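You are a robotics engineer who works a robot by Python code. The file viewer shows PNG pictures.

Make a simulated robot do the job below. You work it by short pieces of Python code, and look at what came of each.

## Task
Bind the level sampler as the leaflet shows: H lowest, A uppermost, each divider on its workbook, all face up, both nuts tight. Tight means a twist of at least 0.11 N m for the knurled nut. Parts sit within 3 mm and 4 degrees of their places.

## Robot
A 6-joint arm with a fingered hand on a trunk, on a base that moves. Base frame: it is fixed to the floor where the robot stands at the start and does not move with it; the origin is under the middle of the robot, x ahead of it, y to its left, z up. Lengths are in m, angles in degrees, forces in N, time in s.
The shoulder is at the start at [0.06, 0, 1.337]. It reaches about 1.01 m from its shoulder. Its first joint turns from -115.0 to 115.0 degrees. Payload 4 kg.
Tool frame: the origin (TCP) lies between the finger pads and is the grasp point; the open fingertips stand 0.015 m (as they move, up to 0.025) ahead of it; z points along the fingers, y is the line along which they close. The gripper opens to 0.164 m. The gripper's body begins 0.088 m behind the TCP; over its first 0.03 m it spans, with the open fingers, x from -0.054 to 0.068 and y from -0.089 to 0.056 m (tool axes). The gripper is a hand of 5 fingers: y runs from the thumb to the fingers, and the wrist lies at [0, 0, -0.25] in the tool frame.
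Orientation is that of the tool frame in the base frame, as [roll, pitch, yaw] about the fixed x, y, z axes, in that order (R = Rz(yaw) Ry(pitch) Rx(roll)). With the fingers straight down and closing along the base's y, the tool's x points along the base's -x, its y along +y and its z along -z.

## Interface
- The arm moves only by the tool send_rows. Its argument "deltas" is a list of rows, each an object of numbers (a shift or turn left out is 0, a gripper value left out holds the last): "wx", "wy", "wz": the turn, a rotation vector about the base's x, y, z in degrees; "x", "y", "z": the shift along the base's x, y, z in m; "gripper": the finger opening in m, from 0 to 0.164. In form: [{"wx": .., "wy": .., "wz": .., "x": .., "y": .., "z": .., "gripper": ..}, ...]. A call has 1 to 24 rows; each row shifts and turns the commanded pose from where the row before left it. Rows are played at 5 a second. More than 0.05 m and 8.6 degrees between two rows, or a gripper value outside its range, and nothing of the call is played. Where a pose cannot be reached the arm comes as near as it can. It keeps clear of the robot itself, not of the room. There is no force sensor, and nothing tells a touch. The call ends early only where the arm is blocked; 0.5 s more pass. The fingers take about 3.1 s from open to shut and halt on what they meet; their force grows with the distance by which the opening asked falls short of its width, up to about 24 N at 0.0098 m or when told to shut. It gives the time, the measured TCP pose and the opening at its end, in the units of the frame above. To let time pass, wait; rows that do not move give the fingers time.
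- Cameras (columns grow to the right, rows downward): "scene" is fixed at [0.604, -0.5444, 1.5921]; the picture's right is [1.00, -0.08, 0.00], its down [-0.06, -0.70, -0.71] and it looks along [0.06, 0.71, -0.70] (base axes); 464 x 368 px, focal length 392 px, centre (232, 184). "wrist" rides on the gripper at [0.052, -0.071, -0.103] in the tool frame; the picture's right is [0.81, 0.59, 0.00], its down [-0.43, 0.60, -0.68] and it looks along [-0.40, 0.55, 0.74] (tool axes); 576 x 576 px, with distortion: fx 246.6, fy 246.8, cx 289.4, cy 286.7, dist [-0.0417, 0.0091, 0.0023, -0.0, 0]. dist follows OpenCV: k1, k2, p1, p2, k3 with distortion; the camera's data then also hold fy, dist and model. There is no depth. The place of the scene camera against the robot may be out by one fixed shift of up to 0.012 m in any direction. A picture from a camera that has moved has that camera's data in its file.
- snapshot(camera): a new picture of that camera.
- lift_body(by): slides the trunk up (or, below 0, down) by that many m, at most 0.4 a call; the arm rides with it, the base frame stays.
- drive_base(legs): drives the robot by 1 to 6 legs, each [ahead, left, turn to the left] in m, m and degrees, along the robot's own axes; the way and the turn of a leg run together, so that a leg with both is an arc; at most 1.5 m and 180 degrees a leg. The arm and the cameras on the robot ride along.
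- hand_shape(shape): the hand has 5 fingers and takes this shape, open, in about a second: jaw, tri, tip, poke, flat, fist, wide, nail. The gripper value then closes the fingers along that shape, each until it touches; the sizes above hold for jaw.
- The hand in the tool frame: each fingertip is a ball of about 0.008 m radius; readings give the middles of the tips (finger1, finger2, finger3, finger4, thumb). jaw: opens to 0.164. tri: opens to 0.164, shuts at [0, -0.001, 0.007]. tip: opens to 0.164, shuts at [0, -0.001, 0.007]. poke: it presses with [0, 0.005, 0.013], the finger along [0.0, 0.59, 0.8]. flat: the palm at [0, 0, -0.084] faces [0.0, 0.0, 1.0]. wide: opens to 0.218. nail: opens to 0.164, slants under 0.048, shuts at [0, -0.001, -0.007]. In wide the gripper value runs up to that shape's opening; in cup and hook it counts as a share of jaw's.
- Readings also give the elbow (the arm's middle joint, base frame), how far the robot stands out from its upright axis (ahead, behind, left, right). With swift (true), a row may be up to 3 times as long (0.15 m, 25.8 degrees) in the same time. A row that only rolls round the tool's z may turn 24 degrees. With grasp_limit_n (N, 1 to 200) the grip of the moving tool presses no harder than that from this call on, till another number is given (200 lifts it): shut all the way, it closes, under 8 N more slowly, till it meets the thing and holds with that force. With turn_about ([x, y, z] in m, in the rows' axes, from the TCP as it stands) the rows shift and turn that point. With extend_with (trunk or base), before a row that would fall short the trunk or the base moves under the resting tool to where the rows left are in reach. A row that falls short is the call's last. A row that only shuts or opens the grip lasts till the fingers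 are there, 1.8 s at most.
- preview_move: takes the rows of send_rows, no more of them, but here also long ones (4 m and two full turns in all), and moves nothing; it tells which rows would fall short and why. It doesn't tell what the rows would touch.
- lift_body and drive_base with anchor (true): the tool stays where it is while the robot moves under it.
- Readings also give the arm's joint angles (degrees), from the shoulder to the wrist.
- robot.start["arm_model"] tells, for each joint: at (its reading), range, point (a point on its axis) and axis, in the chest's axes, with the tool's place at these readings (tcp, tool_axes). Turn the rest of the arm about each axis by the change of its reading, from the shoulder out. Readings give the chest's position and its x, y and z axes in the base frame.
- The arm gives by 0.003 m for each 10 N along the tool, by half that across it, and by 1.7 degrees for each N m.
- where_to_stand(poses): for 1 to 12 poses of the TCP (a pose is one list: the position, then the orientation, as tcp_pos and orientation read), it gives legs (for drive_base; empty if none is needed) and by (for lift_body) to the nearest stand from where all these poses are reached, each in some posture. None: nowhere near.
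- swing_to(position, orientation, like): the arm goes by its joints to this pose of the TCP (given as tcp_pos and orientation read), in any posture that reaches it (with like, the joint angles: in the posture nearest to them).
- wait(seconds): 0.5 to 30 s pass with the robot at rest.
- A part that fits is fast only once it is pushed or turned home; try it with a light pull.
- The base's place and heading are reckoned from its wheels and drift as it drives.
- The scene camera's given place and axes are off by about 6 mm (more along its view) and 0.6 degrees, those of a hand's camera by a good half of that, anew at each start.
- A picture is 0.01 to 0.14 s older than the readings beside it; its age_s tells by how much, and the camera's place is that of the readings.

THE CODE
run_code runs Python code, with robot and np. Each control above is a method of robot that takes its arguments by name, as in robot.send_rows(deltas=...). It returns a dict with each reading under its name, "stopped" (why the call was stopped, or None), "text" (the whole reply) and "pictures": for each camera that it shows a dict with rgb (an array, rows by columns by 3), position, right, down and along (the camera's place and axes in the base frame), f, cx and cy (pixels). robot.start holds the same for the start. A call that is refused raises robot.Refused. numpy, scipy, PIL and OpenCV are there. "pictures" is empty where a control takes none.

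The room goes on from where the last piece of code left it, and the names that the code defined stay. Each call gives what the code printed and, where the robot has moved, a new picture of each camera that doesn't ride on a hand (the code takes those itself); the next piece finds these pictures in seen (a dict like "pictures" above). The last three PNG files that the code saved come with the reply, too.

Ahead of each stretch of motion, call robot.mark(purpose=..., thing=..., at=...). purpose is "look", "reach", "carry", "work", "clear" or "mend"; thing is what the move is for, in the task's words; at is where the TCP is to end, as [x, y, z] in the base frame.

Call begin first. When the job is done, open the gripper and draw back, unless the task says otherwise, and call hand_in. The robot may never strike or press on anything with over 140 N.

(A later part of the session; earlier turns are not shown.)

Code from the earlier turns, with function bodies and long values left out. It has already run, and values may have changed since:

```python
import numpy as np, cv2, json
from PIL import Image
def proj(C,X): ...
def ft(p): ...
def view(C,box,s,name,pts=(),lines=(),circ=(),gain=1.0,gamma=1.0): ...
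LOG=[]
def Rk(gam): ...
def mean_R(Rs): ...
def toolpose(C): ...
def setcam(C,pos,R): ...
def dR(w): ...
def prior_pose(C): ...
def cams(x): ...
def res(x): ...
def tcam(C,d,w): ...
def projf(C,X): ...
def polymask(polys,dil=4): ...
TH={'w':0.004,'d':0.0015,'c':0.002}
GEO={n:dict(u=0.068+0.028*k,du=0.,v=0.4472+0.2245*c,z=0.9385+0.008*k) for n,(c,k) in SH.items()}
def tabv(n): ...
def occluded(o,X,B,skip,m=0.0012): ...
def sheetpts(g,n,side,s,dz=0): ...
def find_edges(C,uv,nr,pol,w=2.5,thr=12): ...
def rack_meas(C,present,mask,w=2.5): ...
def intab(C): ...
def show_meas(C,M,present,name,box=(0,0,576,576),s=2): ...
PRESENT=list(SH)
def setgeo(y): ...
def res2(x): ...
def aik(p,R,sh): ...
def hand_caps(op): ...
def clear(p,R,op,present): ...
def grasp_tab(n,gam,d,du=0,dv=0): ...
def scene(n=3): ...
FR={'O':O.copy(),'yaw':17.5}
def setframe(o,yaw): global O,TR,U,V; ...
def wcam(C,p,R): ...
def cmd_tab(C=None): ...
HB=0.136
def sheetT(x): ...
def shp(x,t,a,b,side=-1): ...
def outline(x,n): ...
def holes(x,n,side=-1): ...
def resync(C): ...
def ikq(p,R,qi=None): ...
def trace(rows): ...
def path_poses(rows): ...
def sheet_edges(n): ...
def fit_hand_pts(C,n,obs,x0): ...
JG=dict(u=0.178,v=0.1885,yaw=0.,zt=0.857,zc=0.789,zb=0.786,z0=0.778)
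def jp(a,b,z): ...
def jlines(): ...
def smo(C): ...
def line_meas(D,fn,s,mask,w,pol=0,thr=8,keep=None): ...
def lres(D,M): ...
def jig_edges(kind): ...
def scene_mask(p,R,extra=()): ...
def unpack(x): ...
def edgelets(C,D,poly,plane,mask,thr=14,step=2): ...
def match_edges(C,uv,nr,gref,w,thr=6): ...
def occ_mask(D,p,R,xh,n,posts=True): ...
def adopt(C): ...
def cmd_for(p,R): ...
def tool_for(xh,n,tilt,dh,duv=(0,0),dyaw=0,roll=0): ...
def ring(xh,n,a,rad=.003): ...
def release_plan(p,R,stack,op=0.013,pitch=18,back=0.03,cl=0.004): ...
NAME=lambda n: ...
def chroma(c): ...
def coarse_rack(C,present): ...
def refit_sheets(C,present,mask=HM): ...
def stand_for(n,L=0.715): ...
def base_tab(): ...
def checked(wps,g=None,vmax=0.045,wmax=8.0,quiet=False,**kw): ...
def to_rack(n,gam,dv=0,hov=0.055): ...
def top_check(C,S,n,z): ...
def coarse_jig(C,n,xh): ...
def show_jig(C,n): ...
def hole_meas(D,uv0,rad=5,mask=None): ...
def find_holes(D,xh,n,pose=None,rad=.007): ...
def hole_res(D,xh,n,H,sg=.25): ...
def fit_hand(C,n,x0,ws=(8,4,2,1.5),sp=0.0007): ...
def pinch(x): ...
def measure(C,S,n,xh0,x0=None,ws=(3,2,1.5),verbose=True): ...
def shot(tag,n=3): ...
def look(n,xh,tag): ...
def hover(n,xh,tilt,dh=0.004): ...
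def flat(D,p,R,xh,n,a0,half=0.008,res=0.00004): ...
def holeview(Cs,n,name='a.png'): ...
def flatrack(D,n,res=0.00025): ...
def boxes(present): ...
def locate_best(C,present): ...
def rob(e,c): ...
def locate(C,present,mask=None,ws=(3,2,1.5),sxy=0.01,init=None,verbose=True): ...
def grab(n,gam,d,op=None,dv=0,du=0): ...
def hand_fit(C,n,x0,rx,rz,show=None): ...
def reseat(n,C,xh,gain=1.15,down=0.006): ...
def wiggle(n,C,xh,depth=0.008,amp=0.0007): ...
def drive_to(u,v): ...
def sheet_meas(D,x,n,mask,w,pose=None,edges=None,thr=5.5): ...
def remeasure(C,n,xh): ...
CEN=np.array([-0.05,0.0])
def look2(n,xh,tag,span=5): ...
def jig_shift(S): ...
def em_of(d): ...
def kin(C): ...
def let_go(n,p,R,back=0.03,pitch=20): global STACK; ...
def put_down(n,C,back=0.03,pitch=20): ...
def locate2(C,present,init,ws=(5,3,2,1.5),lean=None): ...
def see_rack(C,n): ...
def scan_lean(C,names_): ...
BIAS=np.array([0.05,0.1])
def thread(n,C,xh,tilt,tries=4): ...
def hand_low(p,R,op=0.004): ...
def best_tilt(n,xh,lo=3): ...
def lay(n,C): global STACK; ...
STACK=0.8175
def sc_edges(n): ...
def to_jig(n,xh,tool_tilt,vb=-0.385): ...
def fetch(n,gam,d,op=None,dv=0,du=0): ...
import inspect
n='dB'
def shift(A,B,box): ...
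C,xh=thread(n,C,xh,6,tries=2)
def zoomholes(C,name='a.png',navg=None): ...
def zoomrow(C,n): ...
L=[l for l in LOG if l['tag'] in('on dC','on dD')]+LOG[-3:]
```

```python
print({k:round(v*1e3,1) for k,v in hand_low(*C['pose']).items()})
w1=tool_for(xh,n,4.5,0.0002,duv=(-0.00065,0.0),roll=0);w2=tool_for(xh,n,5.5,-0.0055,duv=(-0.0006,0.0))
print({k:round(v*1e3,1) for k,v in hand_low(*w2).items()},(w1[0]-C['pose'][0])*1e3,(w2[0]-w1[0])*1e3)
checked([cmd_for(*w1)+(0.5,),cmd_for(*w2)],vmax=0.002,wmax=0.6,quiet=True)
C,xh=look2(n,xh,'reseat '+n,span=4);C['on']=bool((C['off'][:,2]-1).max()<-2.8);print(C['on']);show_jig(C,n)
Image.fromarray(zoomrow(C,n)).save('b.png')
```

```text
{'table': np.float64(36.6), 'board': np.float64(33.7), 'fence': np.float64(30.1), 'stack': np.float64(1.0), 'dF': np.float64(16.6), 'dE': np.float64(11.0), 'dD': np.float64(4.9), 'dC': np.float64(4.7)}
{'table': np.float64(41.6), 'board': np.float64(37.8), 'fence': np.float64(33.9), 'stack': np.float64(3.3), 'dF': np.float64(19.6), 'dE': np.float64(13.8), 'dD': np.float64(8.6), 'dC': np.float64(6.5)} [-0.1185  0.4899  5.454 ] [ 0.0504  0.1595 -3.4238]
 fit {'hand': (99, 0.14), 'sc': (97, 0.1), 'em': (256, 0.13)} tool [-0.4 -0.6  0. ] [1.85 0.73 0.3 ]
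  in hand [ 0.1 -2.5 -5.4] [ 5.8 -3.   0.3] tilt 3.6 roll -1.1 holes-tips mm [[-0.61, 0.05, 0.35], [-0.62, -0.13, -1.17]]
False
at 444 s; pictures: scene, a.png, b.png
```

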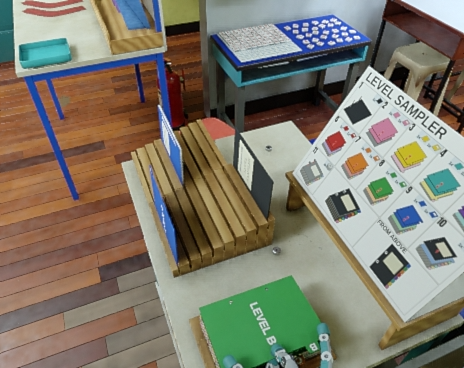

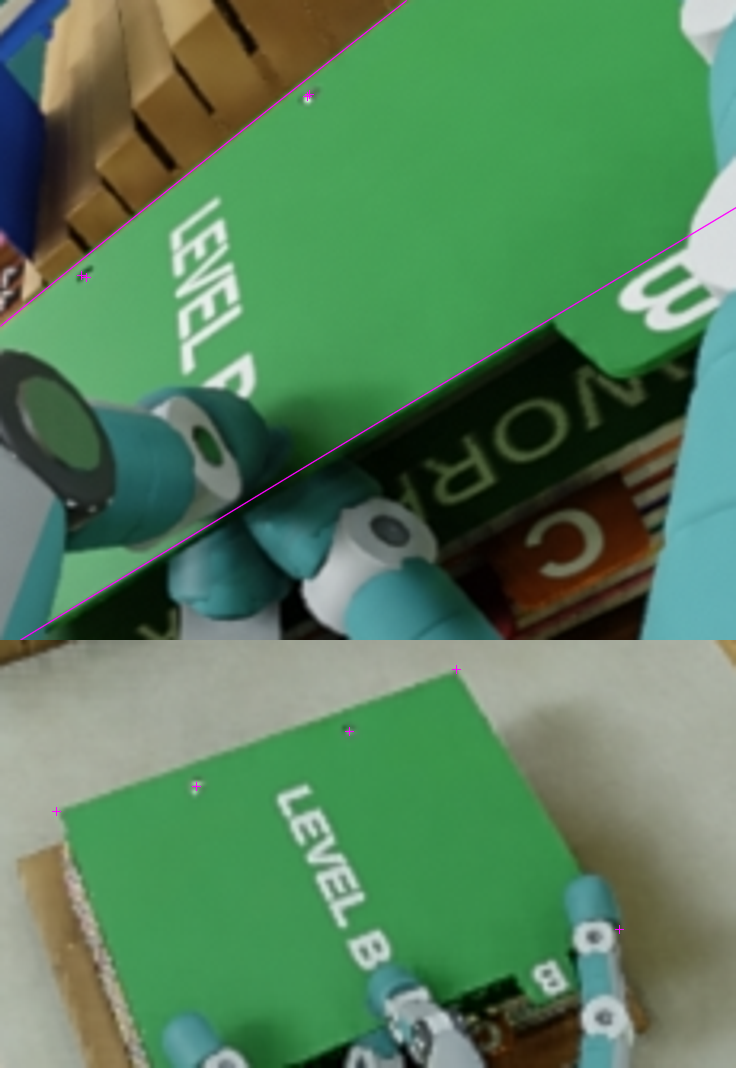

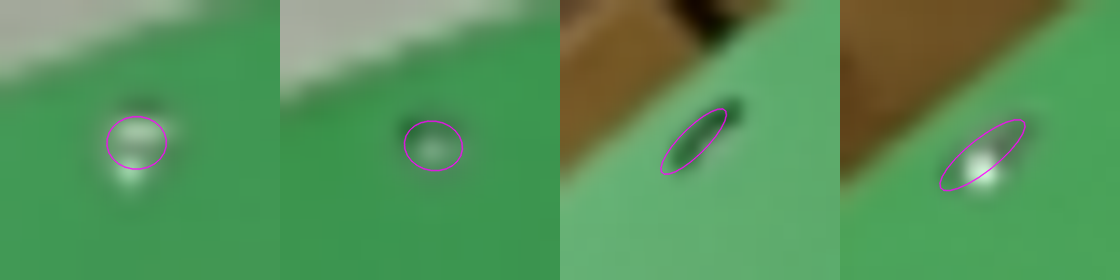

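```python
for l in LOG:
    if l.get('tag','').split(' ')[0] in('on','reseat','slid') and 'off' in l: print(l['tag'],np.round(l['off'],2).tolist(),round(l['tilt'],1),np.round(l['xs'][:3]*1e3,1),np.round(np.degrees(l['xs'][3:]),1))
for l in LOG[-5:]:
    p,R=l['pose'];print(l['tag'],[(h[0],round(h[1]*1e3,2),round(h[2]*1e3,2)) for h in find_holes(l['S'],l['xs'],n,pose=(p,R))],[(h[0],round(h[1]*1e3,2),round(h[2]*1e3,2)) for h in find_holes(wcam(l,np.zeros(3),np.eye(3)),l['xs'],n)])
for i in (139,122,121,120):
    l=LOG[i];p,R=l['pose'];m=l['tag'][-2:];print(l['tag'],[(h[0],round(h[1]*1e3,2),round(h[2]*1e3,2)) for h in find_holes(l['S'],l['xs'],m,pose=(p,R))],[(h[0],round(h[1]*1e3,2),round(h[2]*1e3,2)) for h in find_holes(wcam(l,np.zeros(3),np.eye(3)),l['xs'],m)])
holeview([LOG[139],LOG[140],LOG[141],LOG[143],LOG[144]],n)
```

```text
on dH [[-0.83, -0.44, 0.35], [-0.84, -0.38, -0.6]] -1.1 [-1.4  4.8 -5.7] [14.   0.5  0.5]
on wG [[0.62, 0.57, 2.96], [0.6, -0.14, 1.12]] 3.5 [-13.4  -0.7  -2.7] [-0.4 -0.7  1.7]
reseat wG [[0.64, 0.41, 2.75], [0.47, -0.3, -2.4]] 1.7 [-13.7  -0.7  -2.5] [ 1.3 -0.4  3.9]
on wG [[-0.83, -0.63, 1.38], [-0.83, -0.08, 1.35]] 0.0 [-13.3  -0.3  -3.1] [ 3.  -1.8  3.2]
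on dG [[0.94, 0.62, -1.27], [0.94, 0.46, -1.61]] 1.5 [27.   3.9 -1.8] [10.1 -1.4  1.4]
reseat dG [[-0.7, -0.29, -4.02], [-0.71, -0.65, -3.12]] 2.0 [26.5  3.4 -2.4] [ 9.6 -1.2  0.6]
slid dG [[-1.7, -1.53, -25.85], [-1.7, -1.47, -25.59]] 0.5 [27.6  2.9 -3.4] [10.8 -1.9  1.7]
on wF [[-0.28, 0.09, -2.64], [-0.28, 0.54, -2.43]] 2.9 [-1.3  1.5 -3.3] [ 4.4 -1.1 -0.1]
slid wF [[0.41, -0.04, -27.62], [0.41, 0.21, -27.07]] 3.0 [-1.3  1.7 -3.3] [ 4.2 -1.  -0.4]
on dF [[0.4, 0.15, -2.73], [0.4, 0.22, -2.75]] 2.9 [-4.   1.9 -3.5] [ 6.6 -0.2  1. ]
slid dF [[-0.43, -0.22, -22.3], [-0.43, -0.03, -21.7]] 2.7 [-4.2  1.9 -3.9] [ 6.8 -0.3  0.6]
on wE [[0.17, 1.17, 1.21], [0.14, 0.63, -0.9]] 8.7 [-0.6 -2.6 -4.4] [-5.6 -0.4  5.1]
reseat wE [[0.26, 0.06, -4.33], [0.24, -0.08, -6.17]] 9.7 [-0.6 -2.7 -4.4] [-6.6 -0.2  4.8]
slid wE [[0.38, 0.33, -26.95], [0.37, 0.04, -28.42]] 9.8 [-0.5 -2.9 -4.3] [-6.9 -0.   4.6]
on dE [[-0.02, 0.27, -2.76], [-0.02, -0.04, -2.58]] 3.1 [-20.7   3.5  -3.2] [10.2  0.1 -0.7]
slid dE [[-0.99, 0.0, -20.93], [-1.0, -0.49, -20.39]] 3.0 [-21.1   3.4  -3.5] [10.4  0.2 -0.9]
on wD [[0.4, -0.32, -2.49], [0.39, 0.01, -1.54]] 8.7 [ 1.  -3.9 -3.6] [-6.6 -3.7 -5.6]
slid wD [[-0.36, -0.33, -14.0], [-0.37, 0.54, -12.78]] 8.1 [ 1.2 -3.7 -3.5] [-6.2 -4.1 -5.9]
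on dD [[-0.45, 0.1, -4.23], [-0.45, 0.25, -4.36]] 3.2 [18.3  2.9 -5.1] [ 6.6 -0.8  1.9]
slid dD [[0.49, 0.48, -9.86], [0.49, 0.56, -10.69]] 2.3 [18.1  3.5 -5. ] [ 7.5 -0.8  2.5]
on wC [[0.31, 0.13, -3.05], [0.3, 0.03, -3.5]] 7.4 [-0.4 -1.  -2.7] [-5.6 -1.8 -0.4]
slid wC [[-0.09, 0.45, -7.95], [-0.1, 0.12, -9.28]] 7.4 [-0.4 -1.  -2.6] [-5.9 -1.7  0.1]
on dC [[-0.42, 0.03, -3.23], [-0.42, 0.18, -3.45]] 4.0 [-0.9 -0.4 -3.1] [ 1.3 -0.5 -1.3]
on wB [[0.19, 0.42, -2.44], [0.19, 0.62, -1.61]] 4.3 [-0.9  1.5 -2.8] [ 3.8 -0.4 -0.6]
on dB [[-2.75, 2.77, 7.52], [-2.83, 5.03, 4.7]] 3.7 [-0.2 -2.3 -4.9] [ 0.9 -2.9 -3. ]
on dB [[0.0, -0.29, 0.29], [-0.0, 0.04, -0.83]] 4.7 [ 0.3 -2.5 -5.2] [ 1.9 -3.2 -2.3]
reseat dB [[-0.13, -0.09, 0.63], [-0.14, 0.1, -0.89]] 3.7 [ 0.  -2.4 -5.5] [ 3.  -3.1 -1.9]
reseat dB [[-0.22, -0.16, 0.71], [-0.27, -0.4, -1.94]] 2.7 [-0.1 -2.4 -5.5] [ 3.9 -3.3 -1. ]
reseat dB [[-0.61, 0.05, 0.35], [-0.62, -0.13, -1.17]] 3.6 [ 0.1 -2.5 -5.4] [ 5.8 -3.   0.3]
fine dB [(-0.04, np.float64(0.7), np.float64(-0.39)), (0.04, np.float64(-0.41), np.float64(-0.08))] [(-0.04, np.float64(1.12), np.float64(-0.98)), (0.04, np.float64(0.12), np.float64(-0.4))]
on dB [(-0.04, np.float64(-0.79), np.float64(-0.37)), (0.04, np.float64(-0.52), np.float64(0.15))] [(-0.04, np.float64(1.77), np.float64(-0.39)), (0.04, np.float64(0.27), np.float64(-1.79))]
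reseat dB [(-0.04, np.float64(-0.0), np.float64(1.01)), (0.04, np.float64(-1.17), np.float64(0.4))] [(-0.04, np.float64(1.75), np.float64(-0.23)), (0.04, np.float64(-0.18), np.float64(-1.35))]
reseat dB [(-0.04, np.float64(-0.54), np.float64(-0.26)), (0.04, np.float64(-1.26), np.float64(-1.06))] [(-0.04, np.float64(1.29), np.float64(-0.22)), (0.04, np.float64(-0.82), np.float64(1.16))]
reseat dB [(-0.04, np.float64(-0.41), np.float64(-0.49)), (0.04, np.float64(-0.27), np.float64(0.58))] [(-0.04, np.float64(1.18), np.float64(-0.14)), (0.04, np.float64(-0.33), np.float64(-1.94))]
on dB [(-0.04, np.float64(0.06), np.float64(-0.59)), (0.04, np.float64(0.12), np.float64(-0.33))] [(-0.04, np.float64(1.21), np.float64(-0.68)), (0.04, np.float64(0.24), np.float64(-0.38))]
fine dC [(-0.04, np.float64(0.73), np.float64(-0.42)), (0.04, np.float64(-0.27), np.float64(0.83))] [(-0.04, np.float64(0.63), np.float64(-0.56)), (0.04, np.float64(0.26), np.float64(-0.33))]
fine dC [(-0.04, np.float64(0.07), np.float64(-0.35)), (0.04, np.float64(0.31), np.float64(0.39))] [(-0.04, np.float64(0.71), np.float64(-0.68)), (0.04, np.float64(0.28), np.float64(-0.39))]
hover dC [(-0.04, np.float64(0.52), np.float64(-0.56)), (0.04, np.float64(0.59), np.float64(0.13))] [(-0.04, np.float64(0.73), np.float64(-0.63)), (0.04, np.float64(0.17), np.float64(-0.52))]
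at 444 s; pictures: a.png
```

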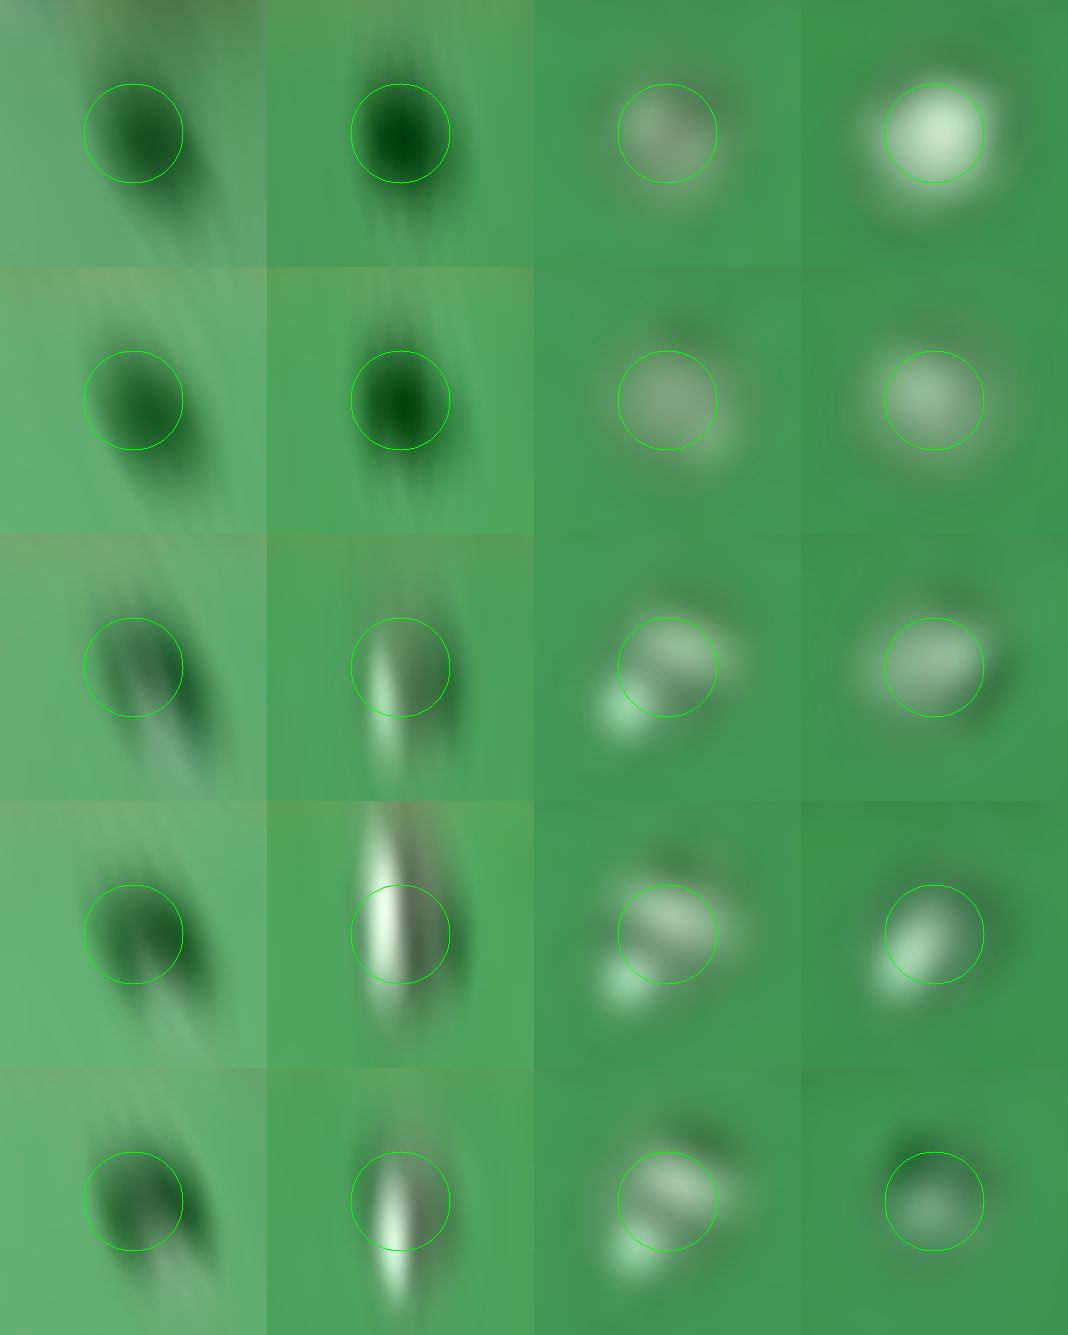

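```python
p,R=C['pose'];c=(p+holes(xh,n,0)@R.T).mean(0)
Q=dR([0,0,np.radians(0.12)]);p1=c+Q@(p-c)+np.array([0.0003,-0.0008,0]);R1=Q@R
R2=dR([-np.radians(1.3),0,0])@R1;p2=p1+[0,0.0001,0]
checked([cmd_for(p1,R1)+(0.3,),cmd_for(p2,R2)],vmax=0.001,wmax=0.6,quiet=True)
C,xh=look2(n,xh,'reseat '+n,span=4);C['on']=bool((C['off'][:,2]-1).max()<-2.8);print(C['on']);show_jig(C,n)
Image.fromarray(zoomrow(C,n)).save('b.png')
```

```text
fit {'hand': (90, 0.08), 'sc': (97, 0.06), 'em': (270, 0.15)} tool [ 0.   0.6 -0.4] [ 1.44  0.9  -0.1 ]
  in hand [-0.1 -2.6 -5.2] [ 3.  -2.9 -1. ] tilt 8.1 roll 0.0 holes-tips mm [[-0.28, -0.96, -11.31], [-0.28, -1.02, -11.26]]
True
at 446 s; pictures: scene, a.png, b.png
```

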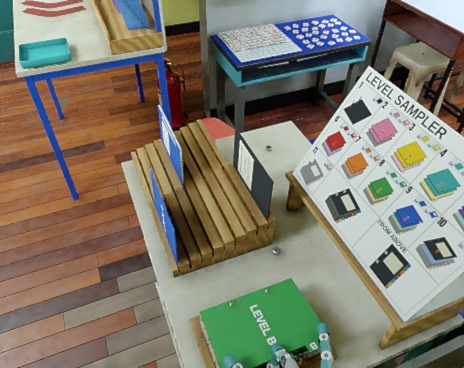

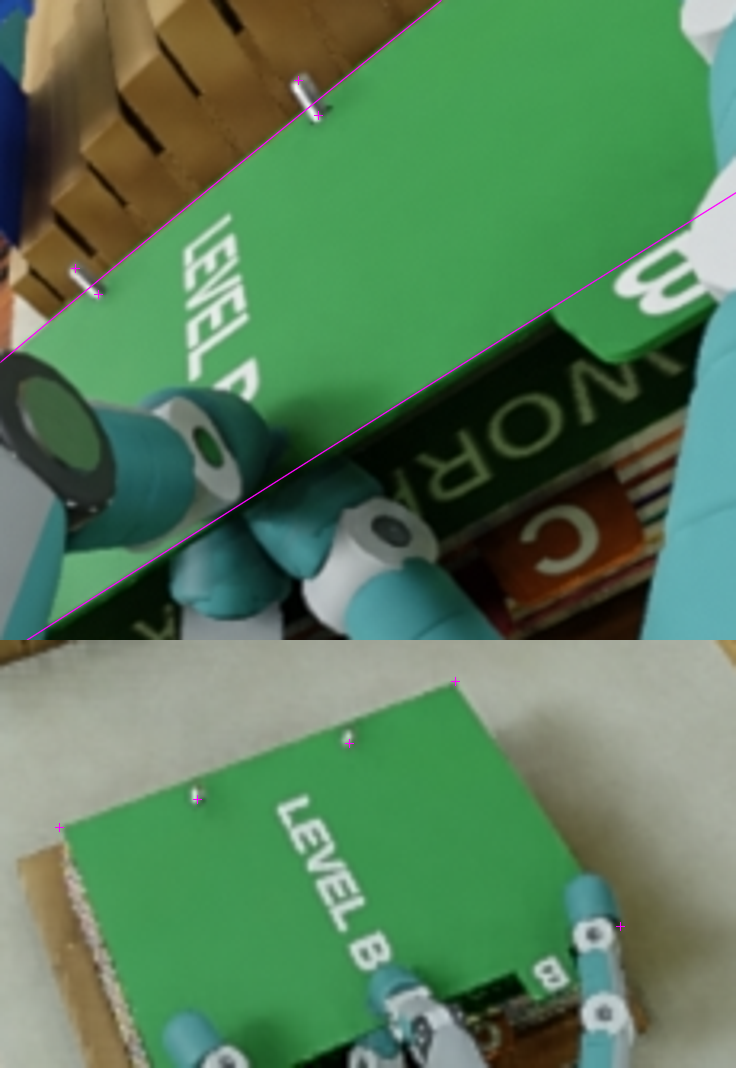

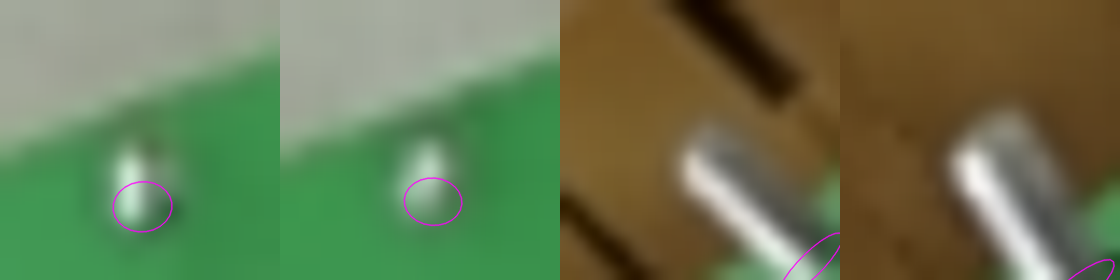

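```python
C['off'][:,1]+=0.7
C=lay('dB',C);print(STACK)
n='wA';gam=9
C=to_rack(n,gam);see_rack(C,n);print({g:clear(*grasp_tab(n,g,0.009,0,0),0.012,PRESENT) for g in (6,9)})
```

```text
top dB corner z [0.8399 0.8396 0.8396 0.8399] expected 0.8385 holes off mm [[-0.2, -0.3], [-0.2, -0.5]] med 0.08
0.8388616944147045
drove [-0.17   0.504  0.   ] base [-0.3758  0.1597] t 457.9
scores [21, 20, 20, 20] 21 mm [-9.6 12.  -0. ] deg [ 0.02 -0.   -0.85] (21, 4, 0.06) rescan {} lean {'wA': 4.6}
wA base [-0.3929  0.1795 -0.    ] yaw 19.62 ok False
{6: {'th-wA': 2.7, 'f2-wA': 2.4, 'f3-wA': 2.4}, 9: {'th-wA': 2.6, 'f2-wA': 2.4, 'f3-wA': 2.4}}
at 458 s; pictures: scene, c.png, a.png
```

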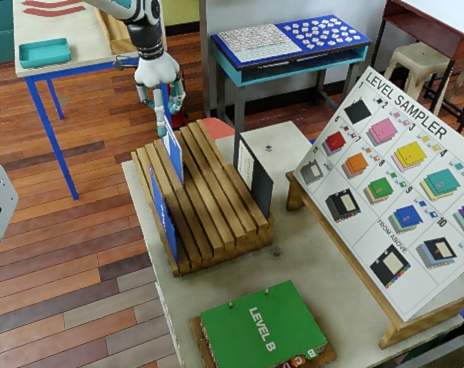

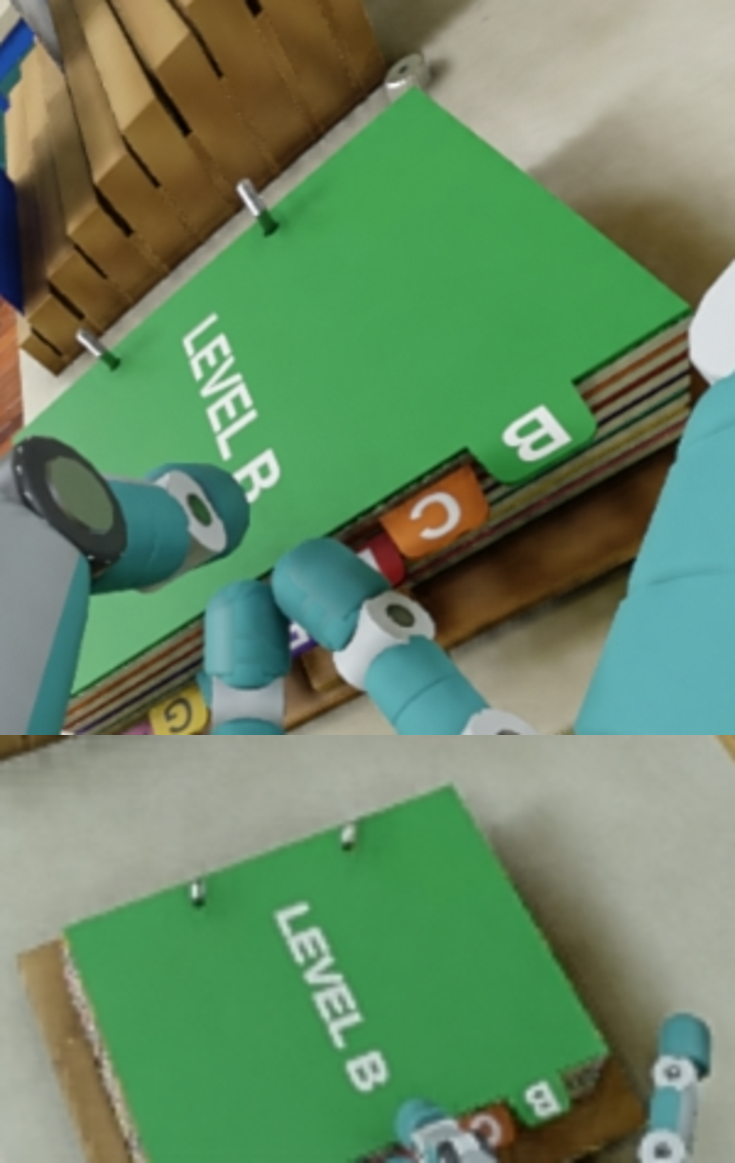

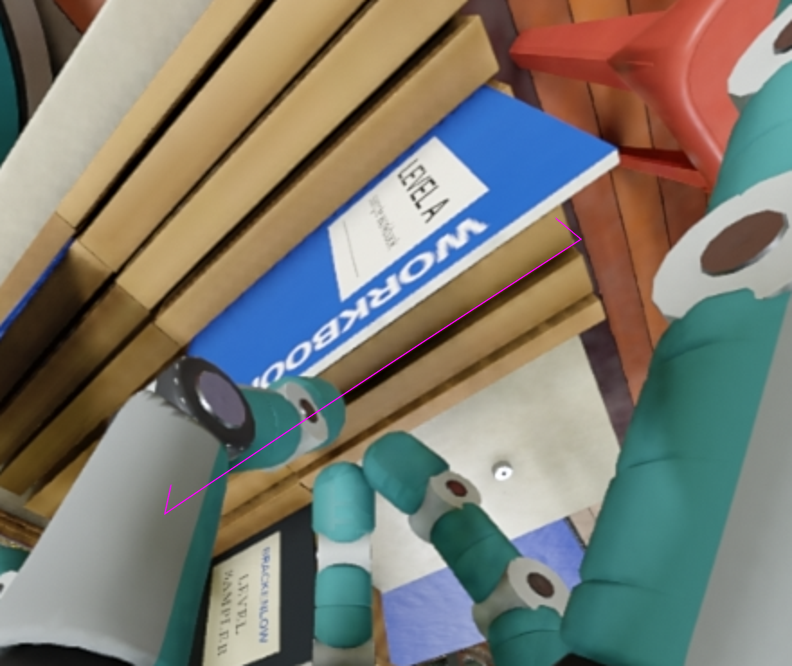

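```python
out=[]
for du in np.arange(0.0,0.031,0.004):
  for dv in np.arange(-0.032,0.001,0.006):
    for yw in(0,.8):
        try: out.append(locate2(C,['wA'],[du,dv,0,0,0,np.radians(yw)]))
        except ValueError: pass
out.sort(key=lambda t:-t[0])
for o in out[:6]: print(round(o[0]),np.round(o[1][:3]*1e3,1),np.round(np.degrees(o[1][3:6]),2),o[1][6:],o[4])
```

```text
76 [ 14.4 -15.6   0.1] [-0.01 -0.02 -0.27] [-0.] (63, 9, 0.08)
76 [ 14.4 -15.6   0.1] [-0.01 -0.02 -0.27] [-0.] (63, 9, 0.08)
76 [ 14.4 -15.6   0.1] [-0.01 -0.02 -0.27] [-0.] (63, 9, 0.08)
76 [ 14.4 -15.6   0.1] [-0.01 -0.02 -0.27] [-0.] (63, 9, 0.08)
76 [ 14.4 -15.6   0.1] [-0.01 -0.02 -0.27] [-0.] (63, 9, 0.08)
44 [14.4  0.   0.1] [ 0.01 -0.   -0.29] [-0.] (46, 0, 0.08)
at 458 s; pictures: none, as the robot has not moved
```

```python
s,x,C['pose'],C['M'],st=out[0];D=wcam(C,*C['pose'])
view(D,(100,10,540,380),1.8,'a.png',lines=[sheetpts(GEO[m],m,1,np.array([-.105,-.105,.105,.105]),np.array([-.02,0,0,-.02])) for m in PRESENT]);adopt(C);print(base_tab(),FR['yaw'])
C_far2=C
def see_rack2(C,n,near):
    out=[]
    for du in np.arange(-0.016,0.0161,0.004):
      for dv in np.arange(-0.018,0.0181,0.006):
        for yw in(-.6,0.2):
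            try: out.append(locate2(C,near,[du,dv,0,0,0,np.radians(yw)]))
            except ValueError: pass
    out.sort(key=lambda t:-t[0]);s,x,C['pose'],C['M'],st=out[0]
    for i,m in enumerate(near): GEO[m]['u']+=x[6+i]
    print('scores',[round(t[0]) for t in out[:6]],'mm',np.round(x[:3]*1e3,1),'deg',np.round(np.degrees(x[3:6]),2),st)
    D=wcam(C,*C['pose']);view(D,(100,10,540,380),1.8,'a.png',lines=[sheetpts(GEO[m],m,1,np.array([-.105,-.105,.105,.105]),np.array([-.02,0,0,-.02])) for m in PRESENT]);adopt(C);print(base_tab(),FR['yaw'])
```

```text
[-0.381   0.1665  0.0001] 19.887111876294693
at 458 s; pictures: a.png
```

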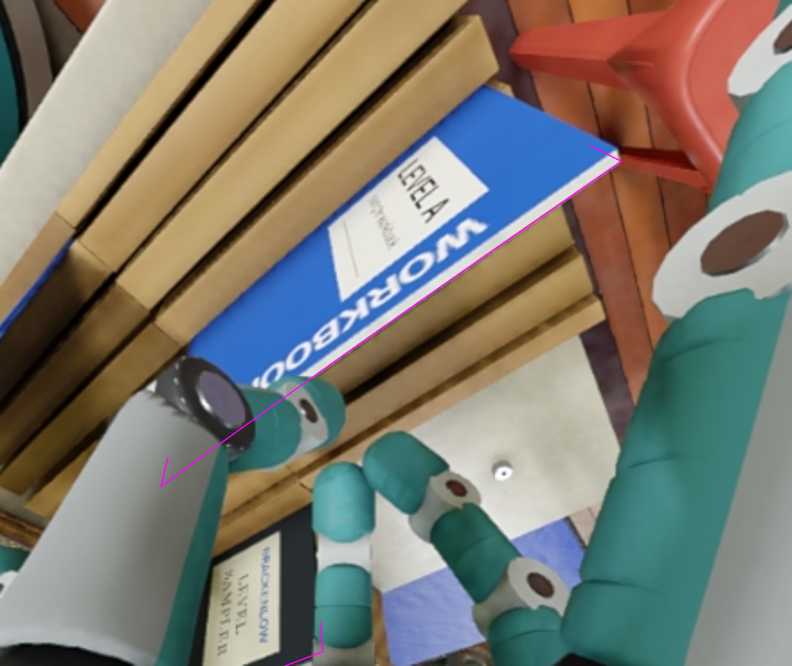

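```python
C,xh=grab(n,9,0.0085)
assert -0.018<xh[2]<0.001 and abs(xh[4])<0.1 and abs(xh[0])<0.008,'odd grip'
C,xh=to_jig(n,xh,7.5,vb=-0.385);print(best_tilt(n,xh))
```

```text
clearance {}
grip 0.0046 [[0.0057, 0.0037, 0.0059], [-0.0049, 0.0044, 0.0075], [0.0, -0.0093, 0.0045]]
in hand mm [-2.1 -1.  -5.5] deg [8.47 1.05 0.08] pinch 0.3 {'fore': 25, 'spine': 69, 'top': 15, 'bot': 2, 'l0': 20, 'l1': 20, 'l2': 20, 'l3': 20} med 0.09 holes off [(np.float64(1.1), np.float64(-0.4)), (np.float64(0.5), np.float64(-0.9))]
drove [ 0.181 -0.521  0.   ] base [-0.3745 -0.388 ] t 466.8
least room on the way 0.048 0
in hand mm [-2.1 -5.4 -5.1] deg [-8.35  0.15  1.96] pinch -0.0 {'fore': 17, 'spine': 58, 'top': 14, 'l0': 20, 'l1': 20, 'l2': 20, 'l3': 20} med 0.08 holes off [(np.float64(0.6), np.float64(0.6)), (np.float64(-0.1), np.float64(0.7))]
coarse jig 4036 0.0045 0.003 0.5
 fit {'hand': (170, 0.18), 'sc': (175, 0.2), 'em': (371, 0.15)} tool [ 7.7 -0.9 -0.2] [1.71 1.13 0.8 ]
  in hand [-2.2 -5.2 -4.7] [-8.3  0.2  2. ] tilt 14.1 roll -3.0 holes-tips mm [[5.65, -46.46, 11.73], [5.54, -45.93, 7.54]]
10.0
at 471 s; pictures: scene, b.png, a.png
```

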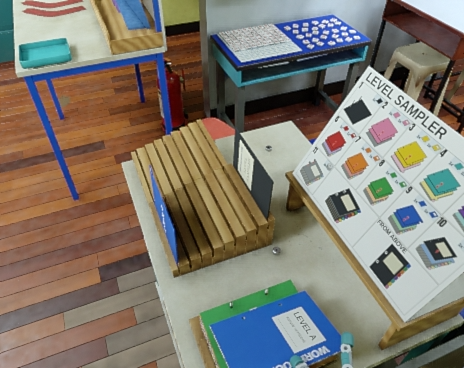

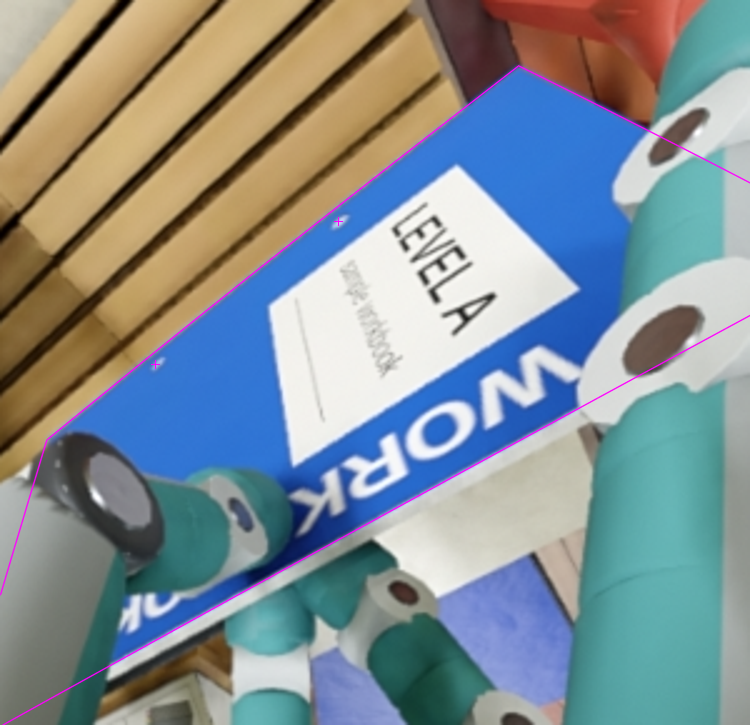

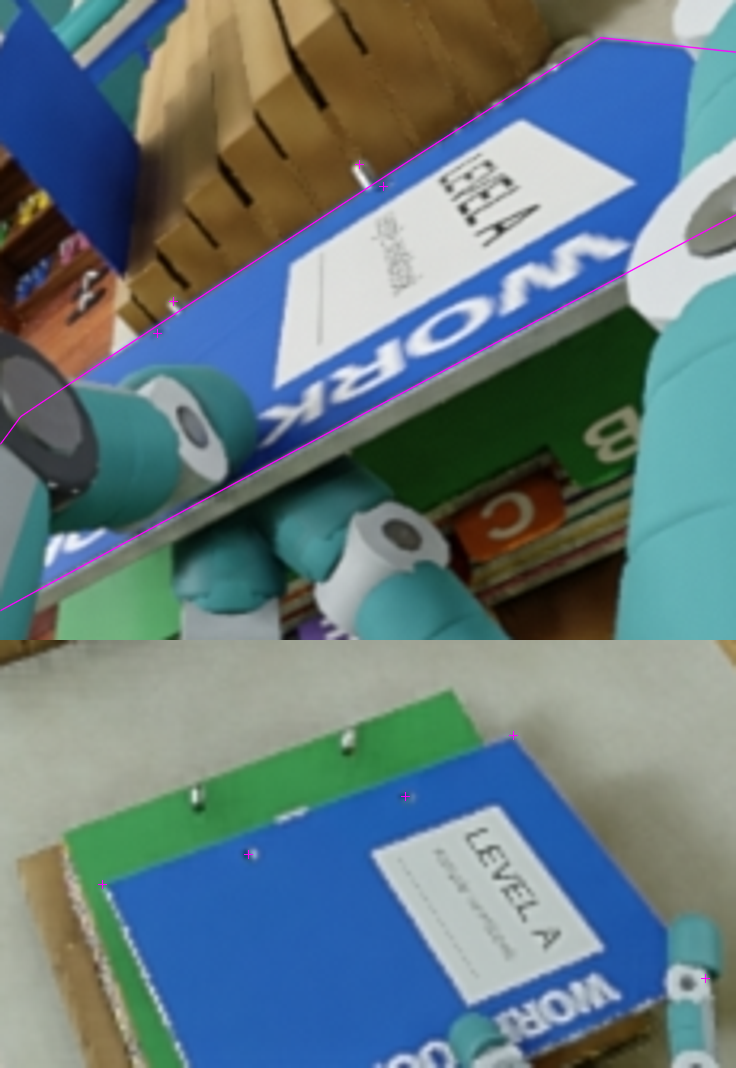

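```python
for tl in (7,8,9,10,11):
    print(tl,{k:round(float(v)*1e3,1) for k,v in hand_low(*tool_for(xh,n,tl,-0.006)).items() if k in('stack','dD','dC','dB')},np.round(ikq(*cmd_for(*tool_for(xh,n,tl,0.004)))[0],1),np.round(ikq(*cmd_for(*tool_for(xh,n,tl,0.007,(0,-0.026))))[0][5],1))
print([j['range'] for j in robot.start['arm_model']['joints']] if 'joints' in robot.start['arm_model'] else robot.start['arm_model'])
```

```text
7 {'stack': -1.0, 'dD': 3.7, 'dC': -1.3, 'dB': 19.1} [-41.9 100.8   0.   56.7 112.4  80.6  17.7] 82.3
8 {'stack': 1.1, 'dD': 6.2, 'dC': 0.8, 'dB': 19.3} [-41.9  99.5   0.   58.3 112.1  79.8  17.4] 81.4
9 {'stack': 3.3, 'dD': 8.7, 'dC': 3.1, 'dB': 19.4} [-42.   98.2   0.   59.9 111.9  79.   17.2] 80.5
10 {'stack': 5.5, 'dD': 11.3, 'dC': 5.5, 'dB': 19.8} [-42.   97.    0.   61.5 111.7  78.1  17. ] 79.6
11 {'stack': 7.7, 'dD': 13.9, 'dC': 8.0, 'dB': 20.4} [-42.1  95.8   0.   62.9 111.4  77.2  16.9] 78.7
{'at': [36.34, 25.86, 0.0, 119.96, -0.01, 34.18, -126.33], 'range': [[-112.0, 112.0], [-18.0, 155.0], [0.0, 0.0], [2.0, 147.0], [-164.0, 164.0], [-81.0, 81.0], [-172.0, 172.0]], 'point': [[0.0587, 0.0002, -0.0996], [0.0586, 0.0002, 0.0004], [0.0957, -0.0271, 0.0957], [0.2105, -0.1117, 0.301], [0.2951, -0.1739, 0.216], [0.4197, -0.2654, -0.0113], [0.4198, -0.2655, -0.0813]], 'axis': [[0.001, -0.0002, -1.0], [0.5926, 0.8055, 0.0005], [0.0, 0.0, 0.0], [0.5926, 0.8055, 0.0005], [0.4534, -0.3331, -0.8267], [0.5925, 0.8056, 0.0003], [0.001, -0.0003, -1.0]], 'slides': [False, False, False, False, False, False, False], 'tcp': [0.4199, -0.2655, -0.2613], 'tool_axes': [[-1.0, 0.0, -0.001], [0.0, 1.0, -0.0003], [0.001, -0.0003, -1.0]]}
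at 471 s; pictures: none, as the robot has not moved
```

```python
tl=9.4
C,xh=hover(n,xh,tl);assert np.abs(C['off'][:,:2]).max()<4
C,xh=thread(n,C,xh,tl,tries=1);show_jig(C,n)
```

```text
fit {'hand': (167, 0.25), 'sc': (175, 0.19), 'em': (234, 0.13)} tool [ 0.3 -0.   1.1] [1.71 0.6  0.36]
  in hand [-1.6 -5.5 -5.2] [-8.5 -0.5  1.2] tilt 9.7 roll 1.2 holes-tips mm [[-1.33, -1.21, 4.9], [-1.36, 0.37, 6.58]]
 fit {'hand': (167, 0.17), 'sc': (176, 0.18), 'em': (242, 0.17)} tool [ 0.5 -0.1 -0.4] [ 1.56  0.62 -0.15]
  in hand [-2.  -5.3 -5.1] [-8.4  0.3  1.1] tilt 9.6 roll 0.2 holes-tips mm [[2.12, 0.73, 3.42], [2.1, -0.54, 3.75]]
 fit {'hand': (169, 0.18), 'sc': (176, 0.15), 'em': (252, 0.16)} tool [-0.6 -0.1 -0.2] [1.57 1.01 0.09]
  in hand [-2.  -5.3 -5. ] [-8.6  0.2  1. ] tilt 9.8 roll -0.4 holes-tips mm [[-0.67, 0.03, 3.34], [-0.67, 0.19, 2.82]]
 fit {'hand': (167, 0.2), 'sc': (176, 0.14), 'em': (252, 0.13)} tool [0.3 0.2 0.3] [1.62 1.12 0.02]
  in hand [-2.  -5.2 -5. ] [-8.4  0.2  1. ] tilt 9.6 roll -0.5 holes-tips mm [[-0.17, 0.22, -2.02], [-0.17, 0.52, -2.7]]
threaded True
at 477 s; pictures: scene, a.png
```

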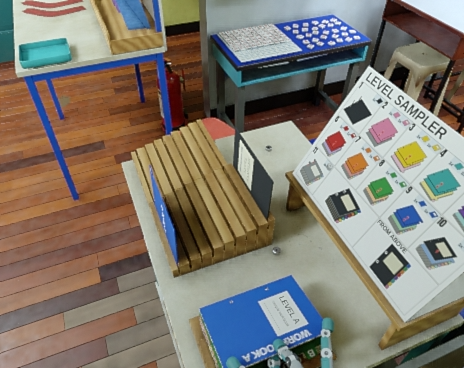

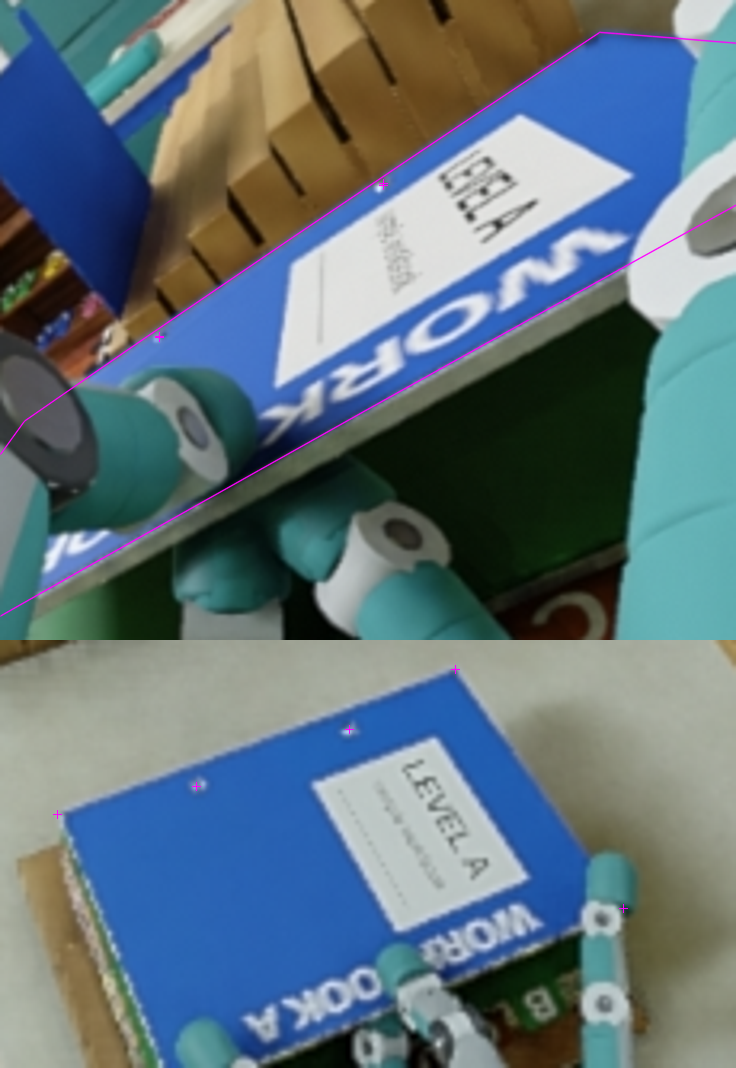

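```python
C=lay('wA',C);print(STACK)
n='dA';gam=8
print({g:clear(*grasp_tab(n,g,0.008,0,0),0.012,PRESENT) for g in (6,9)},stand_for(n))
C=to_rack(n,gam);see_rack2(C,n,['dA'])
```

```text
top wA corner z [0.8436 0.8437 0.8445 0.8444] expected 0.8429 holes off mm [[0.1, -0.0], [0.1, -0.4]] med 0.18
0.8431886314890604
{6: {'th-dA': 3.7, 'f2-dA': 3.5, 'f3-dA': 3.5}, 9: {'th-dA': 3.6, 'f2-dA': 3.4, 'f3-dA': 3.4}} -0.12199999999999984
drove [-0.098  0.26   0.   ] base [-0.3748 -0.1198] t 487.2
scores [36, 36, 36, 36, 24, 24] mm [4.8 2.8 0. ] deg [ 0.   -0.02 -1.07] (27, 9, 0.12)
[-0.3805 -0.1087  0.    ] 19.89902912853138
at 487 s; pictures: scene, c.png, a.png
```

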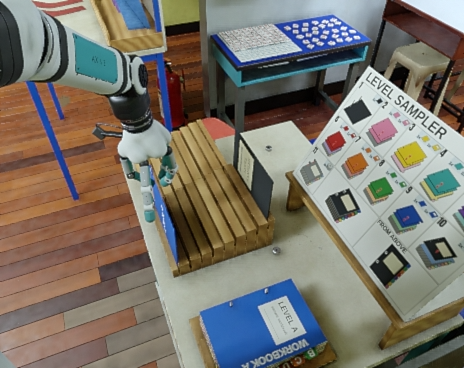

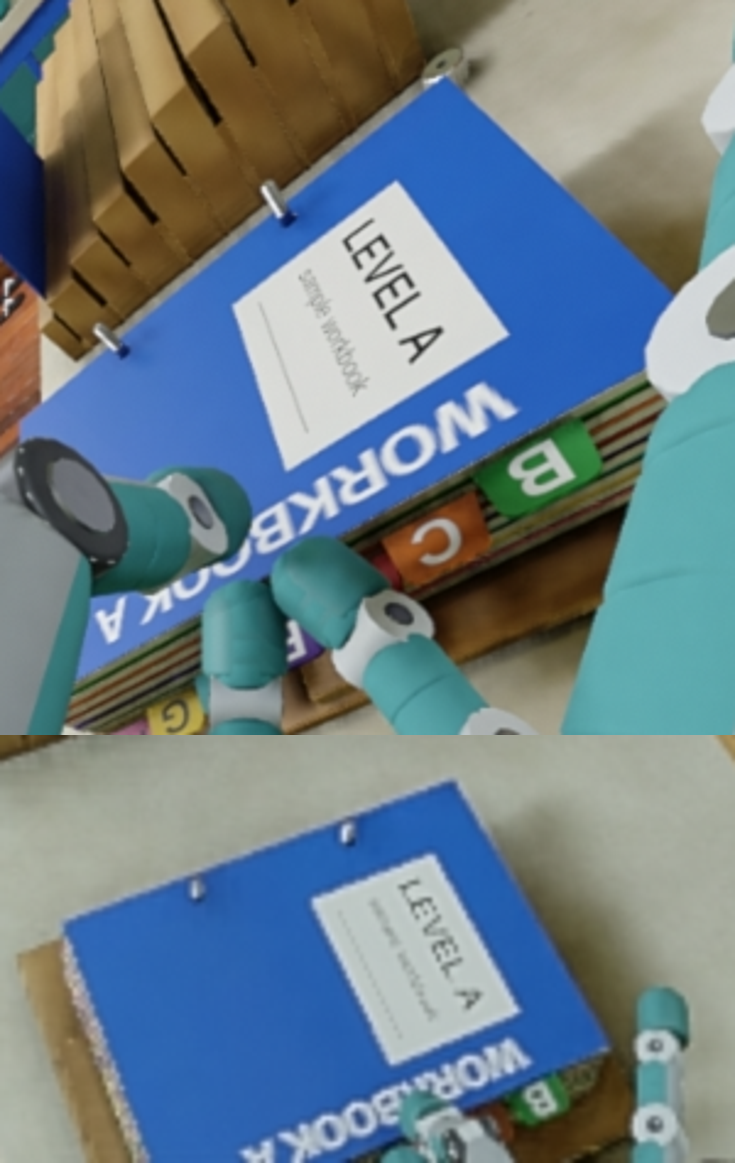

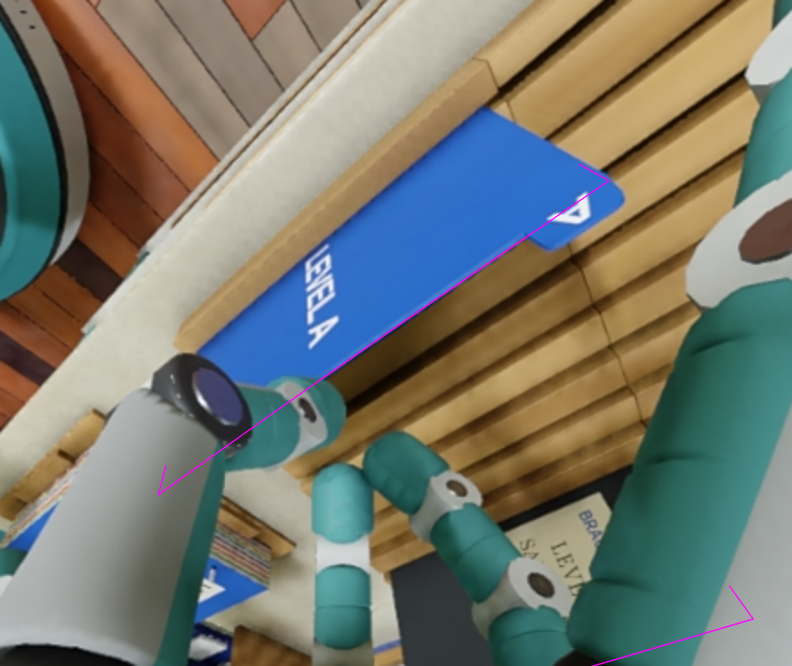

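```python
src=inspect.getsource(to_jig).replace("def to_jig(n,xh,tool_tilt,vb=-0.385):","def to_jig(n,xh,tool_tilt,vb=-0.385,zp=0.9):").replace("    zp=0.896 if n[0]!='d' else 0.884\n","")
exec(src)
C,xh=grab(n,8,0.008);C_lift=C;x_lift=xh.copy()
assert -0.018<xh[2]<0.001 and abs(xh[4])<0.1 and abs(xh[0])<0.008,'odd grip'
C,xh=to_jig(n,xh,10,vb=-0.37,zp=0.903);print(best_tilt(n,xh))
```

```text
clearance {}
grip 0.0 [[0.006, 0.0053, 0.0066], [-0.0061, 0.0051, 0.0078], [0.0001, -0.0077, 0.0056]]
in hand mm [-0.8  0.5 -2.5] deg [ 7.94  1.17 -0.13] pinch -0.3 {'fore': 31, 'spine': 69, 'top': 14, 'bot': 3} med 0.04 holes off [(np.float64(0.1), np.float64(-1.0)), (np.float64(0.6), np.float64(-1.3))]
drove [ 0.087 -0.246  0.   ] base [-0.3742 -0.3716] t 494.4
least room on the way 0.034 0
in hand mm [-1.2 -0.2 -2.3] deg [2.41 1.05 2.26] pinch -0.7 {'fore': 25, 'spine': 65, 'top': 12} med 0.1 holes off [(np.float64(0.5), np.float64(-0.8)), (np.float64(-0.1), np.float64(-0.1))]
coarse jig 3695 0.0015 0.003 0.5
 fit {'hand': (106, 0.12), 'sc': (45, 0.12), 'em': (323, 0.14)} tool [ 4.9 -0.8  0.3] [1.18 0.99 0.96]
  in hand [-1.4 -0.7 -3. ] [2.3 1.1 2.3] tilt 6.6 roll -3.1 holes-tips mm [[4.67, -41.32, 32.29], [4.55, -41.68, 28.0]]
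8.5
at 499 s; pictures: scene, b.png, a.png
```

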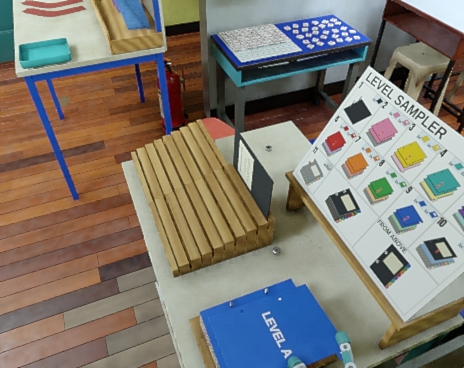

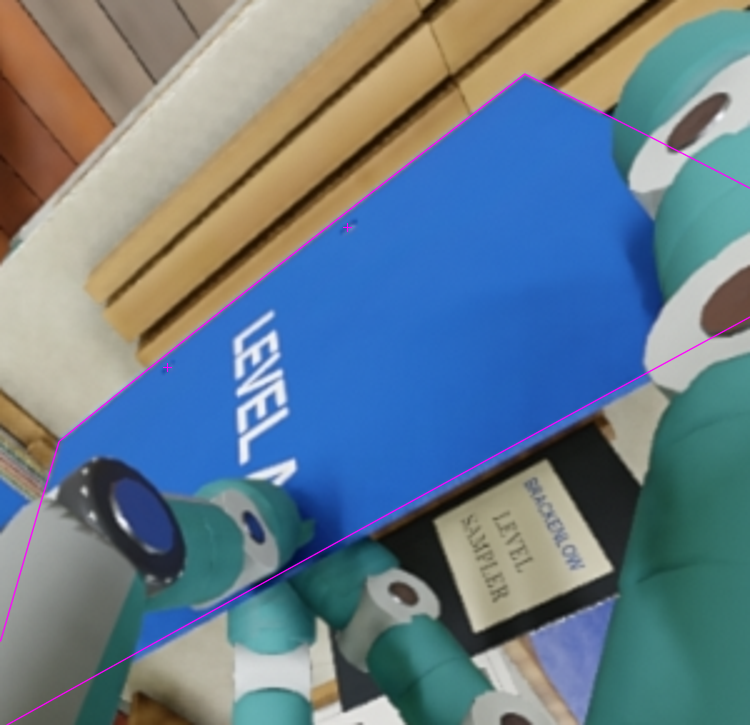

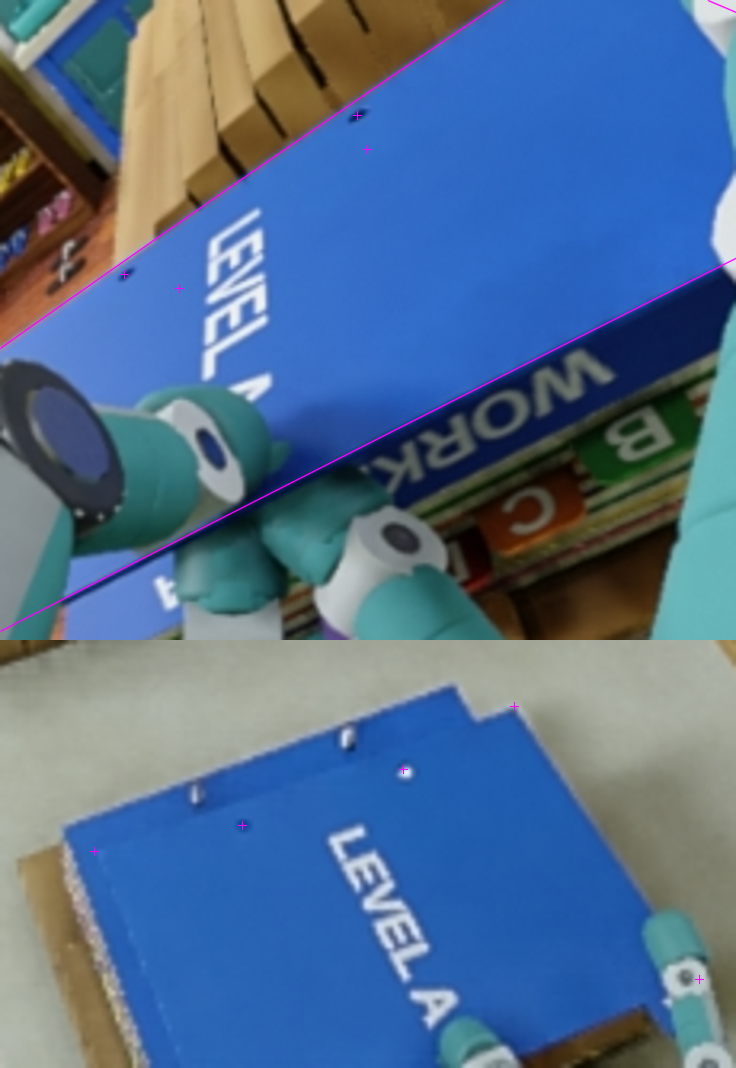

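```python
CEN=np.array([-0.15,-0.15]);tl=8.3
C,xh=hover(n,xh,tl);show_jig(C,n);assert np.abs(C['off'][:,:2]).max()<4
C,xh=thread(n,C,xh,tl,tries=0);show_jig(C,n);Image.fromarray(zoomrow(C,n)).save('b.png')
```

```text
fit {'hand': (37, 0.24), 'sc': (93, 0.09), 'em': (310, 0.14)} tool [ 1.  -5.5  0.4] [ 1.84  0.96 -0.24]
  in hand [ 0.  -0.5 -2. ] [ 2.  -0.2  3.7] tilt 8.0 roll -1.5 holes-tips mm [[0.13, -4.88, 6.38], [0.1, -3.84, 4.24]]
Traceback (most recent call last):
  File "code121", line 2, in <module>
    C,xh=hover(n,xh,tl);show_jig(C,n);assert np.abs(C['off'][:,:2]).max()<4
                                             ^^^^^^^^^^^^^^^^^^^^^^^^^^^^^^
AssertionError
at 501 s; pictures: scene, a.png
```

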